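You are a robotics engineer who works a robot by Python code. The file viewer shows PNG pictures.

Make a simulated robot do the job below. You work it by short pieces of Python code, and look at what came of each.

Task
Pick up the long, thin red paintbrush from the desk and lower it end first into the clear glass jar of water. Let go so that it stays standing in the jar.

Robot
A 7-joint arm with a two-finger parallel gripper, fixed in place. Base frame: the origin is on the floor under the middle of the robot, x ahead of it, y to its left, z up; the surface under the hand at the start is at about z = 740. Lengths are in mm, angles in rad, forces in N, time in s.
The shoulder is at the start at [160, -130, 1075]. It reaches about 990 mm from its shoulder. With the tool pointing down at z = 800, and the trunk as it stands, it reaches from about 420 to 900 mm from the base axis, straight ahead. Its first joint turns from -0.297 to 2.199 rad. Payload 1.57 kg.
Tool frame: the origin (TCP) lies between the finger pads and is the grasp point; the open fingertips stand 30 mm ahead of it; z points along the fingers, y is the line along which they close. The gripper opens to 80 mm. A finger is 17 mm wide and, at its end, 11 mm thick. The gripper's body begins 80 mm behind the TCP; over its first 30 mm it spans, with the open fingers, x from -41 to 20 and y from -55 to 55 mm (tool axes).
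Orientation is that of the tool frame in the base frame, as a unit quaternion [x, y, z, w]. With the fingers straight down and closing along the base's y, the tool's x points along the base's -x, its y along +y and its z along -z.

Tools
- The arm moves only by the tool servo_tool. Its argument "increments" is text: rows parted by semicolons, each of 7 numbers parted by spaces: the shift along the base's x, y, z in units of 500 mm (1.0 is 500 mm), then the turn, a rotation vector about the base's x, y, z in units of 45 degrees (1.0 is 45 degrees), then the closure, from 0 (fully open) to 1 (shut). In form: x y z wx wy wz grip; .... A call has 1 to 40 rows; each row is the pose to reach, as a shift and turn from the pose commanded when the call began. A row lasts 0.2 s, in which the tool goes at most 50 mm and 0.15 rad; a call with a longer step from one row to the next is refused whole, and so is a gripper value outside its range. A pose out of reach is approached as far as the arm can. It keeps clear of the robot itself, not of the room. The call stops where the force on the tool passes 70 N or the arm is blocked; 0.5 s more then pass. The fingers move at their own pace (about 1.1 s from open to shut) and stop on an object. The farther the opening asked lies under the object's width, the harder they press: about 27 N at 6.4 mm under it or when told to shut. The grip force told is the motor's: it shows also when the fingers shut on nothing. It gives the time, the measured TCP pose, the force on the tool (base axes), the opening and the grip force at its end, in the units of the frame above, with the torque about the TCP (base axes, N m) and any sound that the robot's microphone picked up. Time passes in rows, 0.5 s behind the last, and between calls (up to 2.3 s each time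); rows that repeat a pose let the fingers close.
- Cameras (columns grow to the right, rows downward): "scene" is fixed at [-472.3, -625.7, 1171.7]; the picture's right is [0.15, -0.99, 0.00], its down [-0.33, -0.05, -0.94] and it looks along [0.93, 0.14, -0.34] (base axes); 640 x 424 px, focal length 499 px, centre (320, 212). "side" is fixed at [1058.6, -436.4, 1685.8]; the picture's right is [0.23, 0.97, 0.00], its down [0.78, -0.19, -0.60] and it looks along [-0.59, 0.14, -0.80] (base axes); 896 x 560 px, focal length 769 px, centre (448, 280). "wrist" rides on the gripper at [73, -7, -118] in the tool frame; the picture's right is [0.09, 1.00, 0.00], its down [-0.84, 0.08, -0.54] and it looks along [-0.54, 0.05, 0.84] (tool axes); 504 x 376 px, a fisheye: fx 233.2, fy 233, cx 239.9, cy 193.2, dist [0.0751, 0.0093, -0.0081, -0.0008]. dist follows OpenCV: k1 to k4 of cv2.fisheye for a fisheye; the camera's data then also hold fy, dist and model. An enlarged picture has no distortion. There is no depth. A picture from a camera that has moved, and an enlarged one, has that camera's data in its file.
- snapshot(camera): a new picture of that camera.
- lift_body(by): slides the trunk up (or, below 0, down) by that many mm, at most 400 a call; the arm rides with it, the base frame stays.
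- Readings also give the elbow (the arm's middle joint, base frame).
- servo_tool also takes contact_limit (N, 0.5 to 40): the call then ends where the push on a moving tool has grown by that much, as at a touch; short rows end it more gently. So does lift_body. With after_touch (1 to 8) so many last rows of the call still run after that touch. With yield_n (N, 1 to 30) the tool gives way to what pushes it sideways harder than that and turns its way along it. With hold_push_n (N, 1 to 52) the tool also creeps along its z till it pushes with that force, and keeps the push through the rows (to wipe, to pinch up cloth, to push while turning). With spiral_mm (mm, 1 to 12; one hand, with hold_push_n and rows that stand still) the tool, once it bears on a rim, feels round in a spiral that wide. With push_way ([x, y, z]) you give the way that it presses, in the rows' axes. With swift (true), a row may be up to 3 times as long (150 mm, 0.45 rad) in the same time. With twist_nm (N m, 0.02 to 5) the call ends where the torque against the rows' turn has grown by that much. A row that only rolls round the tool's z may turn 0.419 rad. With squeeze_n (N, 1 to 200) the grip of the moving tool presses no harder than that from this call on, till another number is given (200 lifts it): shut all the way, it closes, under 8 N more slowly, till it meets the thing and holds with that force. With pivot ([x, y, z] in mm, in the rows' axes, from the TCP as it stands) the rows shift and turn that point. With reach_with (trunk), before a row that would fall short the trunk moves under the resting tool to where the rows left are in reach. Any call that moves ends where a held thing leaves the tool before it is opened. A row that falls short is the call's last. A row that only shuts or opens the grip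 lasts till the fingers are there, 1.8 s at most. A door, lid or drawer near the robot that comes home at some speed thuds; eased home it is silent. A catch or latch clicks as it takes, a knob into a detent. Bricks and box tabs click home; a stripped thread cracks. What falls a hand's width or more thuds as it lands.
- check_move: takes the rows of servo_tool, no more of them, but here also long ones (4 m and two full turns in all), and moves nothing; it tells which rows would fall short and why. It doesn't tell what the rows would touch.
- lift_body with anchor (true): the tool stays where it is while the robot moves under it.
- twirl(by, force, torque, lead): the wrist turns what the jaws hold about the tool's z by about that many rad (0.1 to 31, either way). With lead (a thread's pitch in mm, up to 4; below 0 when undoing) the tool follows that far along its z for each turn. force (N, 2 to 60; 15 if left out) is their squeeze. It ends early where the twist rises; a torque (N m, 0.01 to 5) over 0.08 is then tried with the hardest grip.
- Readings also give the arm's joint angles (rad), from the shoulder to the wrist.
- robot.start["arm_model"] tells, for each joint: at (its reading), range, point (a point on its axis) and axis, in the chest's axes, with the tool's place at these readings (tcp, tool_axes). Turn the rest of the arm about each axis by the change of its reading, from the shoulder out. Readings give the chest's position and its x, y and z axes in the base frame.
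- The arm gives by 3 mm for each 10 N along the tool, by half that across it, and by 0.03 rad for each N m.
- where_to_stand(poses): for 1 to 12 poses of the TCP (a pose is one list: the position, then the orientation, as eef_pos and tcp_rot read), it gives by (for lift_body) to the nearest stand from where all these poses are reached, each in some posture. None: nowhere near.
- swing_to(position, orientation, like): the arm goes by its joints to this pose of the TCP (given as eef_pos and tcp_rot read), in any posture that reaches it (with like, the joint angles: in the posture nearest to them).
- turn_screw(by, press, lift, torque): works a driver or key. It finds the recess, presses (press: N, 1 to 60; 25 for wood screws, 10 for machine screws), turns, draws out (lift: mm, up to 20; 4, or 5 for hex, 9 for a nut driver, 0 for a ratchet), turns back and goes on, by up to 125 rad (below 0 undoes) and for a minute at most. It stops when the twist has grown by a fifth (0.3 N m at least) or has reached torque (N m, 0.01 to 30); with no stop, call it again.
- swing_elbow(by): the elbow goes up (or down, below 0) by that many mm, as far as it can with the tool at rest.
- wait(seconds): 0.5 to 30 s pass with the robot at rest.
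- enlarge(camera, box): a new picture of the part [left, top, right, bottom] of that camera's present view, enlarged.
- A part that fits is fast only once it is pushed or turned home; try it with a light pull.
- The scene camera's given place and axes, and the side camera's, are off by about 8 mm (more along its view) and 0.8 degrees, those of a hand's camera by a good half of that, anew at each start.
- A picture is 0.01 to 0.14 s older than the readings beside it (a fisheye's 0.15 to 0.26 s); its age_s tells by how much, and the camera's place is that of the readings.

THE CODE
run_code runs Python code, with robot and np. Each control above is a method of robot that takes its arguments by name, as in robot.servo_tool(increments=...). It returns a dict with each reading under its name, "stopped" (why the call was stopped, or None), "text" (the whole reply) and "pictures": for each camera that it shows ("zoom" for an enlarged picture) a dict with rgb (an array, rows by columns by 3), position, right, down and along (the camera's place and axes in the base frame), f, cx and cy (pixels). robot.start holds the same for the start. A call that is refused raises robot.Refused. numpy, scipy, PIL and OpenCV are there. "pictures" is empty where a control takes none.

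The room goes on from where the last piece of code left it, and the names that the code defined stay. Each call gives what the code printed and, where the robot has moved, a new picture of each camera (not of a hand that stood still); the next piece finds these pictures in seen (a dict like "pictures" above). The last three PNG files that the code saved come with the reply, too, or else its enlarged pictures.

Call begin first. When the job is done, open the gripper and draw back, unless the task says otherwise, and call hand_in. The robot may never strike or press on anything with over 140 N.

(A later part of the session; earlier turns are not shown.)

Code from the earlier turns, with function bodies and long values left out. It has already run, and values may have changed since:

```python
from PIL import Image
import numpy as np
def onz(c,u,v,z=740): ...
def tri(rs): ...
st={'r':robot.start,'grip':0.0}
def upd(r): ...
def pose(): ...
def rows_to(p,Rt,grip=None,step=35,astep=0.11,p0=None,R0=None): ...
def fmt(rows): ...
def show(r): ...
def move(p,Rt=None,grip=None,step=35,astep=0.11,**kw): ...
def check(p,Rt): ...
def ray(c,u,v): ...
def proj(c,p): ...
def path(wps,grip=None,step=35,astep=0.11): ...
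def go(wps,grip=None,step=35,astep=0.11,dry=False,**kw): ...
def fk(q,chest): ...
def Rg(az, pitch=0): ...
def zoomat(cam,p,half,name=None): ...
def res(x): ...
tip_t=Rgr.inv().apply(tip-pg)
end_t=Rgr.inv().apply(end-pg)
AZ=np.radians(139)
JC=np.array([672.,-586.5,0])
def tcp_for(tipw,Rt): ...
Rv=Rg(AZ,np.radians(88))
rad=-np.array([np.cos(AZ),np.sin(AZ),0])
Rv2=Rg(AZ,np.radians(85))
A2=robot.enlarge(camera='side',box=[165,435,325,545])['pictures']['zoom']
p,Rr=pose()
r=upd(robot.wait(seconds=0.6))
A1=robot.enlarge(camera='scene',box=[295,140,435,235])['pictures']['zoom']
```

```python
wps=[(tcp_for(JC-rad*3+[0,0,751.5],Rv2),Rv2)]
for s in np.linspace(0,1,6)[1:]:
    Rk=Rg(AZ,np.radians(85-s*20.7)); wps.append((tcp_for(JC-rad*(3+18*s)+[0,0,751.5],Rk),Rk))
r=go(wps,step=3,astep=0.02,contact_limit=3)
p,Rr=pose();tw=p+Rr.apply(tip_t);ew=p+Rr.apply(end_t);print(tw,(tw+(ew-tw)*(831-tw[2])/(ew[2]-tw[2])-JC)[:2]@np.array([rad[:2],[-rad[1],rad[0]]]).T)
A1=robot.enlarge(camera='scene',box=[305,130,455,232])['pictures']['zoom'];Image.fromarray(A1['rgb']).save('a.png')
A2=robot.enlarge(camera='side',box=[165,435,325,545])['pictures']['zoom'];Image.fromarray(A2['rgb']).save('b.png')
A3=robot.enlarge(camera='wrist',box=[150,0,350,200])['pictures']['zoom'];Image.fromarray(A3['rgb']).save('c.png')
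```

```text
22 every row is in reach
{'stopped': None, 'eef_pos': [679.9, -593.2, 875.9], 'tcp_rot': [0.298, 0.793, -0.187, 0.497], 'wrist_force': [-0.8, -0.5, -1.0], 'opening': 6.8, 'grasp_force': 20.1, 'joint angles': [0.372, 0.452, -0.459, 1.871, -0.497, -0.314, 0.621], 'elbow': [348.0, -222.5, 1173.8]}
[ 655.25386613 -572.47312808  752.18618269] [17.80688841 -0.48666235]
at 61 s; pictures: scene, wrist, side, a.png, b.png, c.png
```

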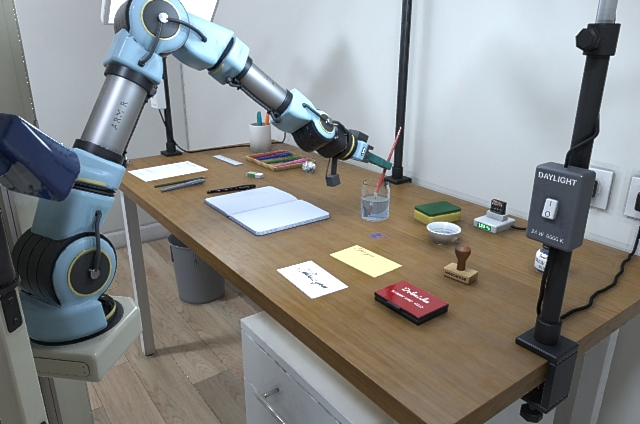

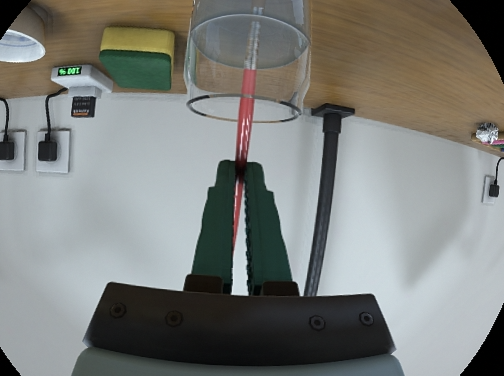

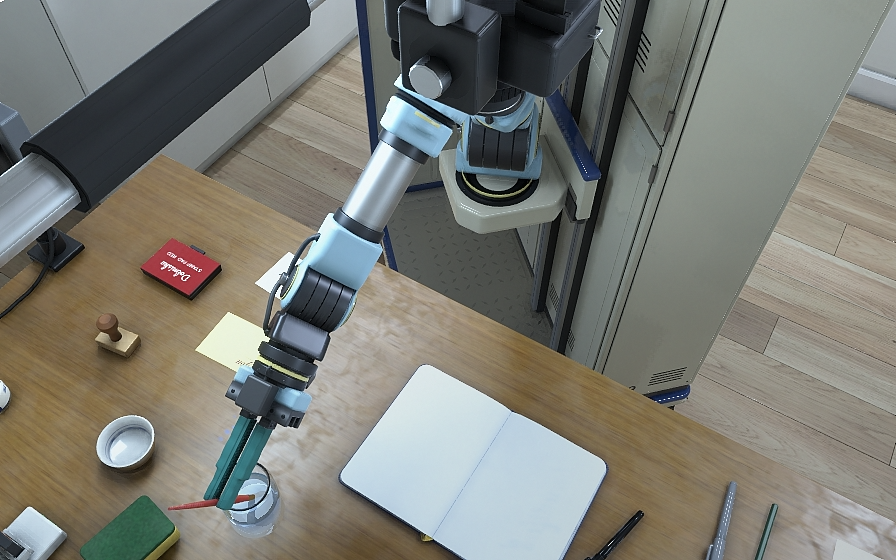

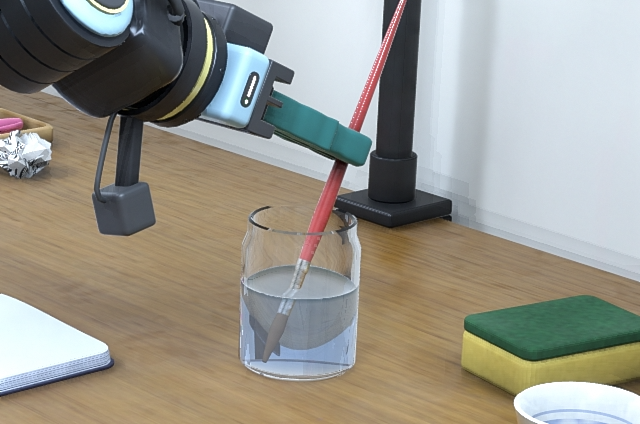

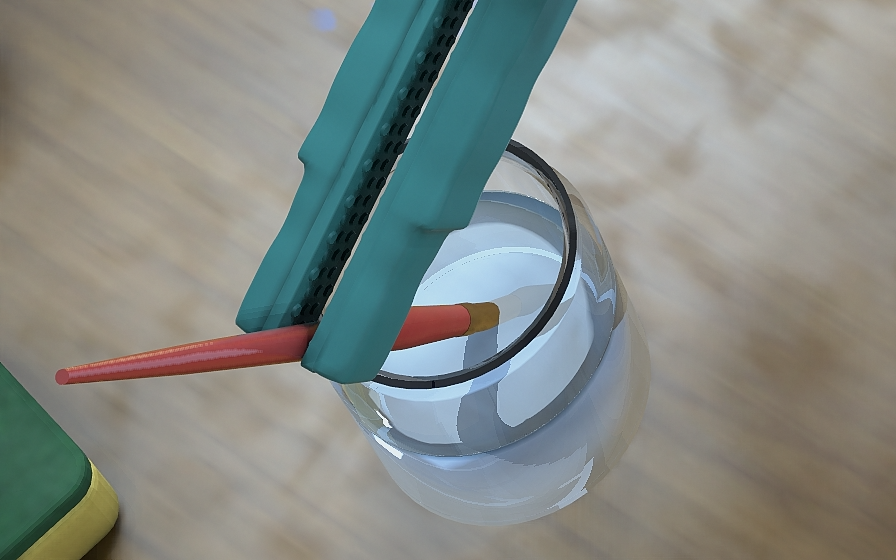

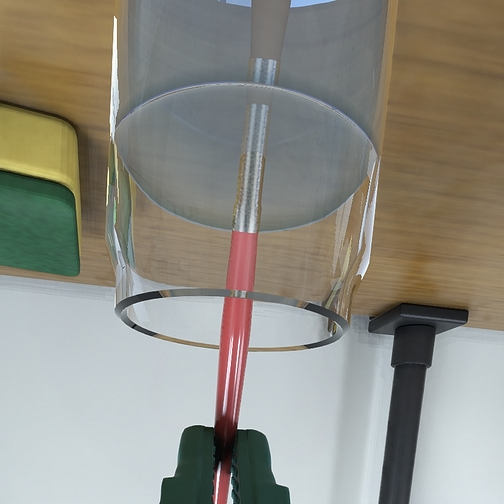

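```python
Rk=Rg(AZ,np.radians(63.8))
r=go([(tcp_for(JC-rad*20.5+[0,0,748.3],Rk),Rk)],step=0.6,contact_limit=2)
p,Rr=pose();print(p+Rr.apply(tip_t))
rows=[[0,0,0,0,0,0,g] for g in (0.92,0.87,0.87,0.82,0.76,0.7,0.6,0.5,0.5,0.5)]
r=upd(robot.servo_tool(increments=fmt(rows)));st['grip']=0.5;show(r)
r=upd(robot.wait(seconds=1))
A1=robot.enlarge(camera='scene',box=[305,120,470,232])['pictures']['zoom'];Image.fromarray(A1['rgb']).save('a.png')
A2=robot.enlarge(camera='side',box=[145,435,325,555])['pictures']['zoom'];Image.fromarray(A2['rgb']).save('b.png')
```

```text
8 every row is in reach
{'stopped': None, 'eef_pos': [682.1, -594.7, 870.5], 'tcp_rot': [0.294, 0.794, -0.185, 0.499], 'wrist_force': [-0.5, -0.5, -1.0], 'opening': 6.8, 'grasp_force': 20.3, 'joint angles': [0.386, 0.461, -0.447, 1.868, -0.51, -0.323, 0.627], 'elbow': [349.2, -225.4, 1171.7]}
[ 657.48735639 -574.41223526  746.70675259]
{'stopped': None, 'eef_pos': [682.1, -593.8, 872.3], 'tcp_rot': [0.295, 0.795, -0.185, 0.497], 'wrist_force': [-0.1, 0.2, -0.6], 'opening': 39.5, 'grasp_force': 0.0, 'joint angles': [0.389, 0.459, -0.443, 1.868, -0.513, -0.321, 0.628], 'elbow': [345.7, -224.7, 1170.4]}
at 67 s; pictures: scene, wrist, side, a.png, b.png
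```

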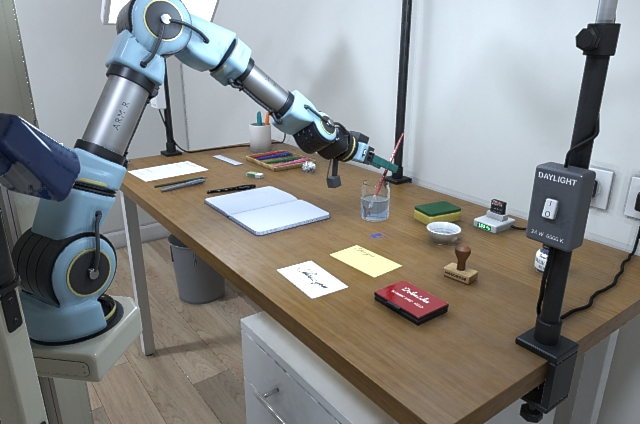

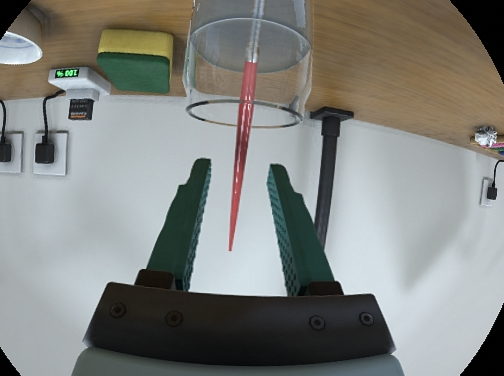

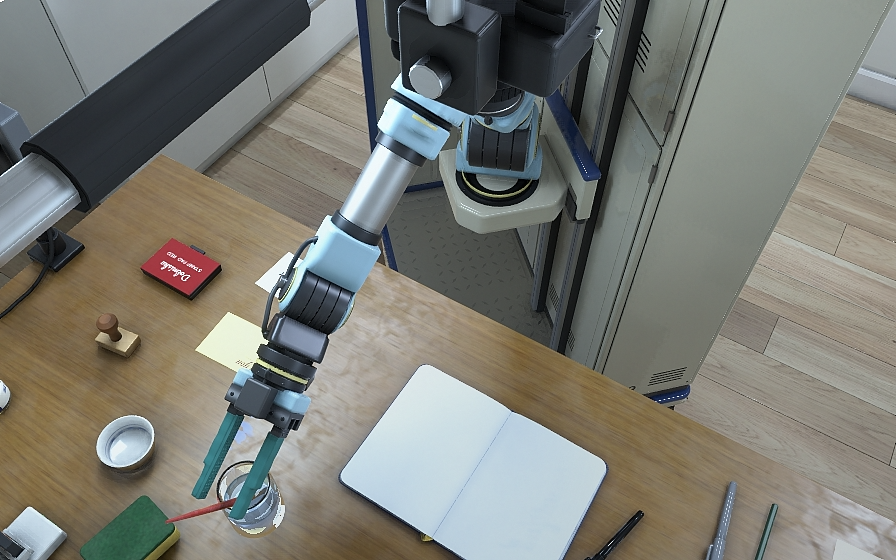

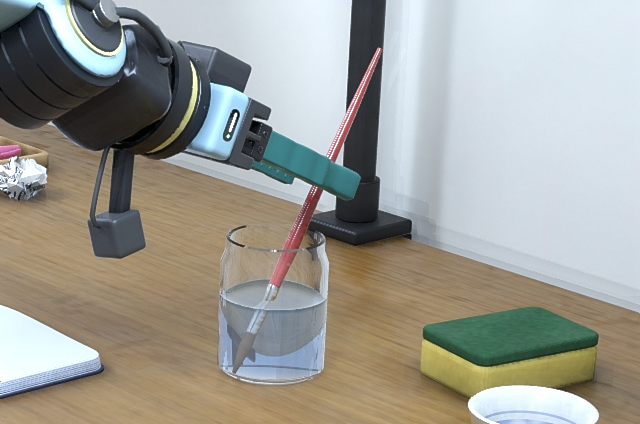

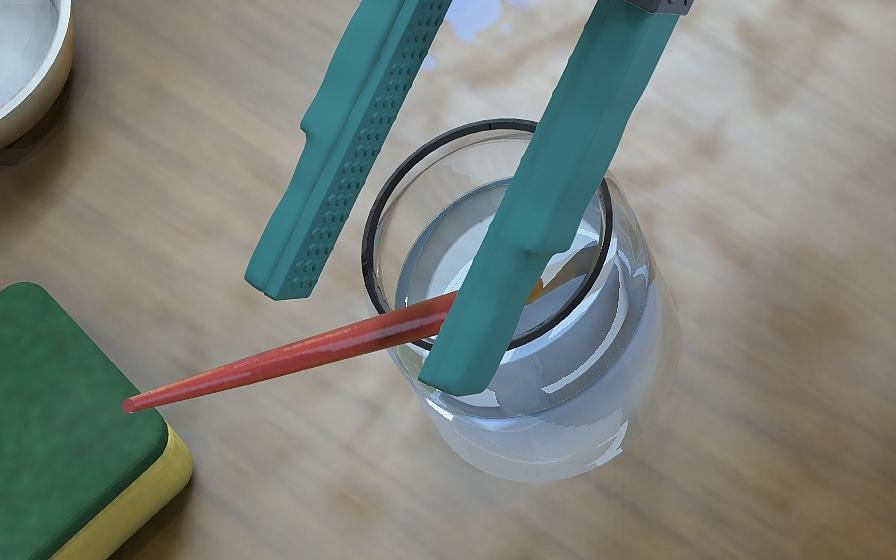

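```python
p,Rr=pose();zt=Rr.apply([0,0,1])
r=go([(p-zt*50+[0,0,5],Rr)],step=10)
r=go([(p-zt*150+[0,0,30],Rg(AZ,np.radians(55)))],grip=0.0,step=20)
F0=robot.enlarge(camera='scene',box=[305,120,470,232])['pictures']['zoom']
r=upd(robot.wait(seconds=8));show(r)
A1=robot.enlarge(camera='scene',box=[305,120,470,232])['pictures']['zoom'];Image.fromarray(A1['rgb']).save('a.png')
A2=robot.enlarge(camera='side',box=[145,435,325,555])['pictures']['zoom'];Image.fromarray(A2['rgb']).save('b.png')
Image.fromarray(F0['rgb']).save('c.png')
```

```text
6 every row is in reach
{'stopped': None, 'eef_pos': [649.0, -564.3, 898.5], 'tcp_rot': [0.294, 0.794, -0.185, 0.498], 'wrist_force': [-0.1, -0.4, 0.5], 'opening': 39.5, 'grasp_force': 0.1, 'joint angles': [0.326, 0.326, -0.487, 1.986, -0.485, -0.3, 0.565], 'elbow': [307.6, -196.9, 1196.9]}
6 every row is in reach
{'stopped': None, 'eef_pos': [579.7, -506.4, 968.9], 'tcp_rot': [0.312, 0.831, -0.163, 0.431], 'wrist_force': [-0.4, -0.2, -0.3], 'opening': 79.6, 'grasp_force': 0.0, 'joint angles': [2.046, 0.052, 1.346, 2.04, -0.356, 0.14, 0.321], 'elbow': [180.4, -175.8, 1229.1]}
{'stopped': None, 'eef_pos': [579.8, -506.6, 968.9], 'tcp_rot': [0.313, 0.83, -0.164, 0.431], 'wrist_force': [0.0, 0.1, 0.0], 'opening': 79.6, 'grasp_force': 0.1, 'joint angles': [2.042, 0.054, 1.342, 2.04, -0.36, 0.138, 0.325], 'elbow': [180.4, -175.8, 1229.1]}
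at 79 s; pictures: scene, wrist, side, a.png, b.png, c.png
```

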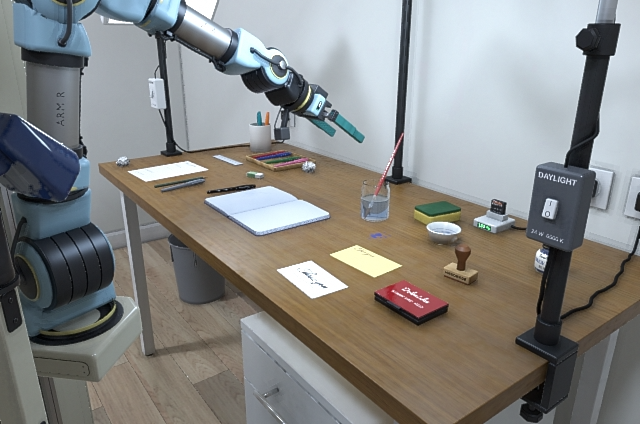

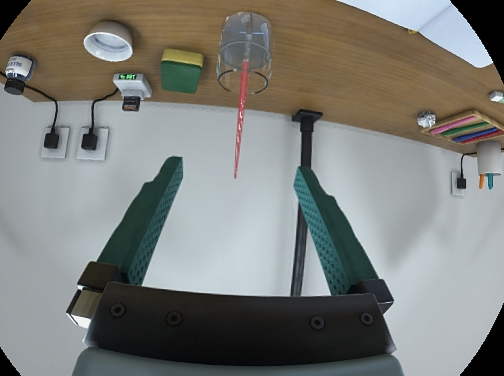

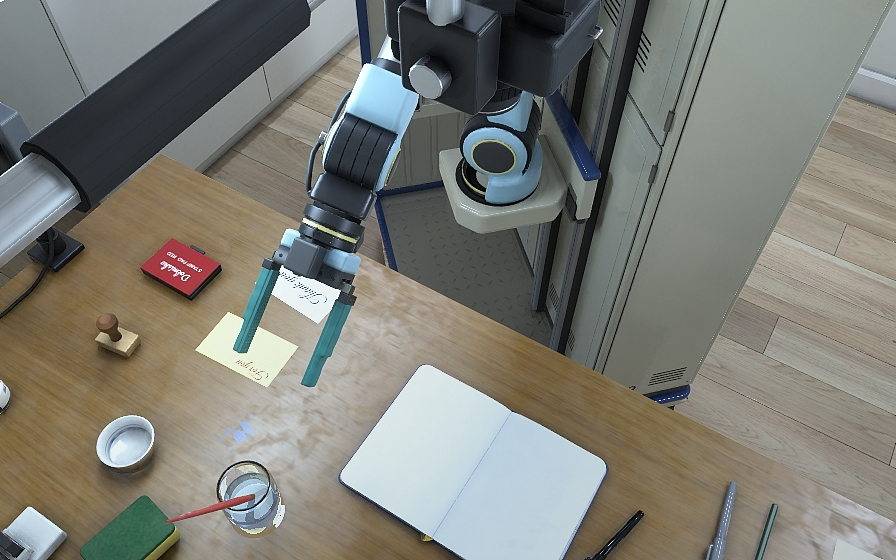

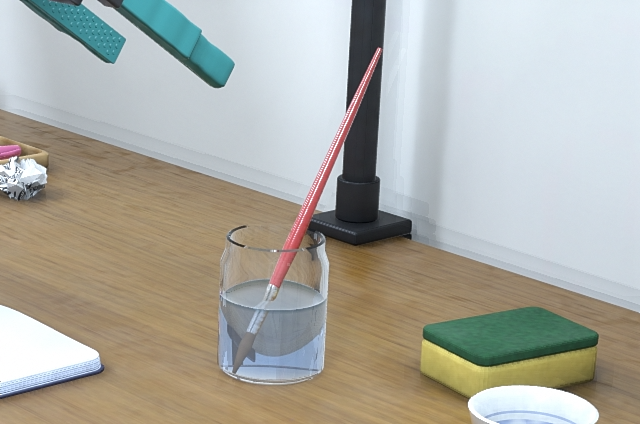

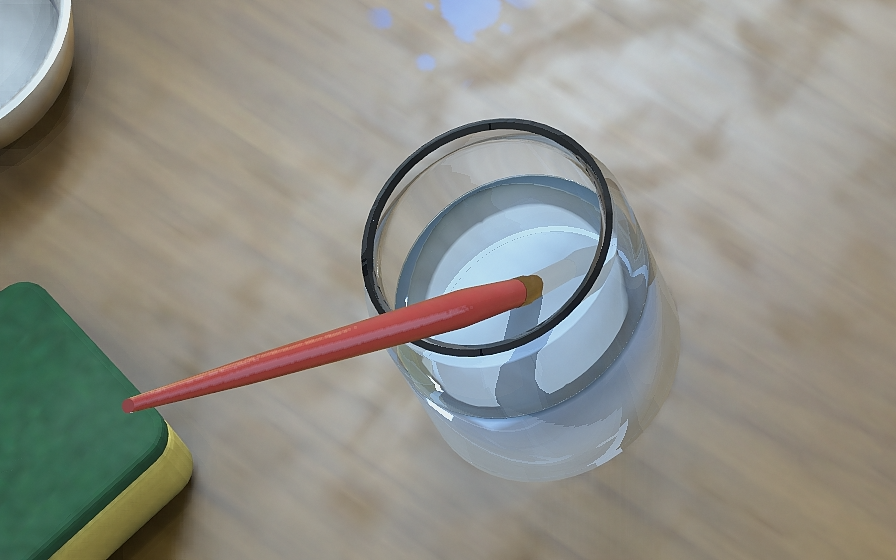

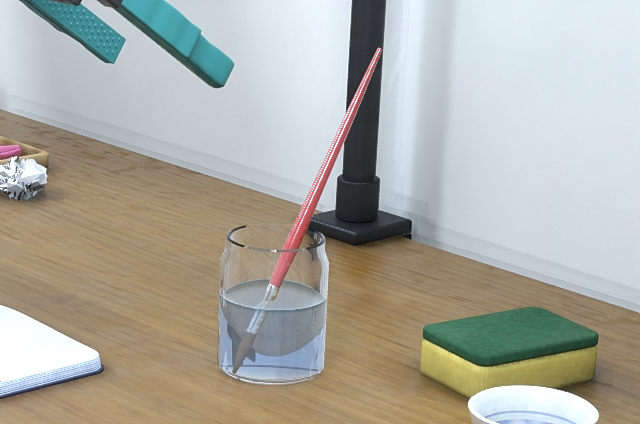

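Request:
hand_in()

```text
Handed in.
```

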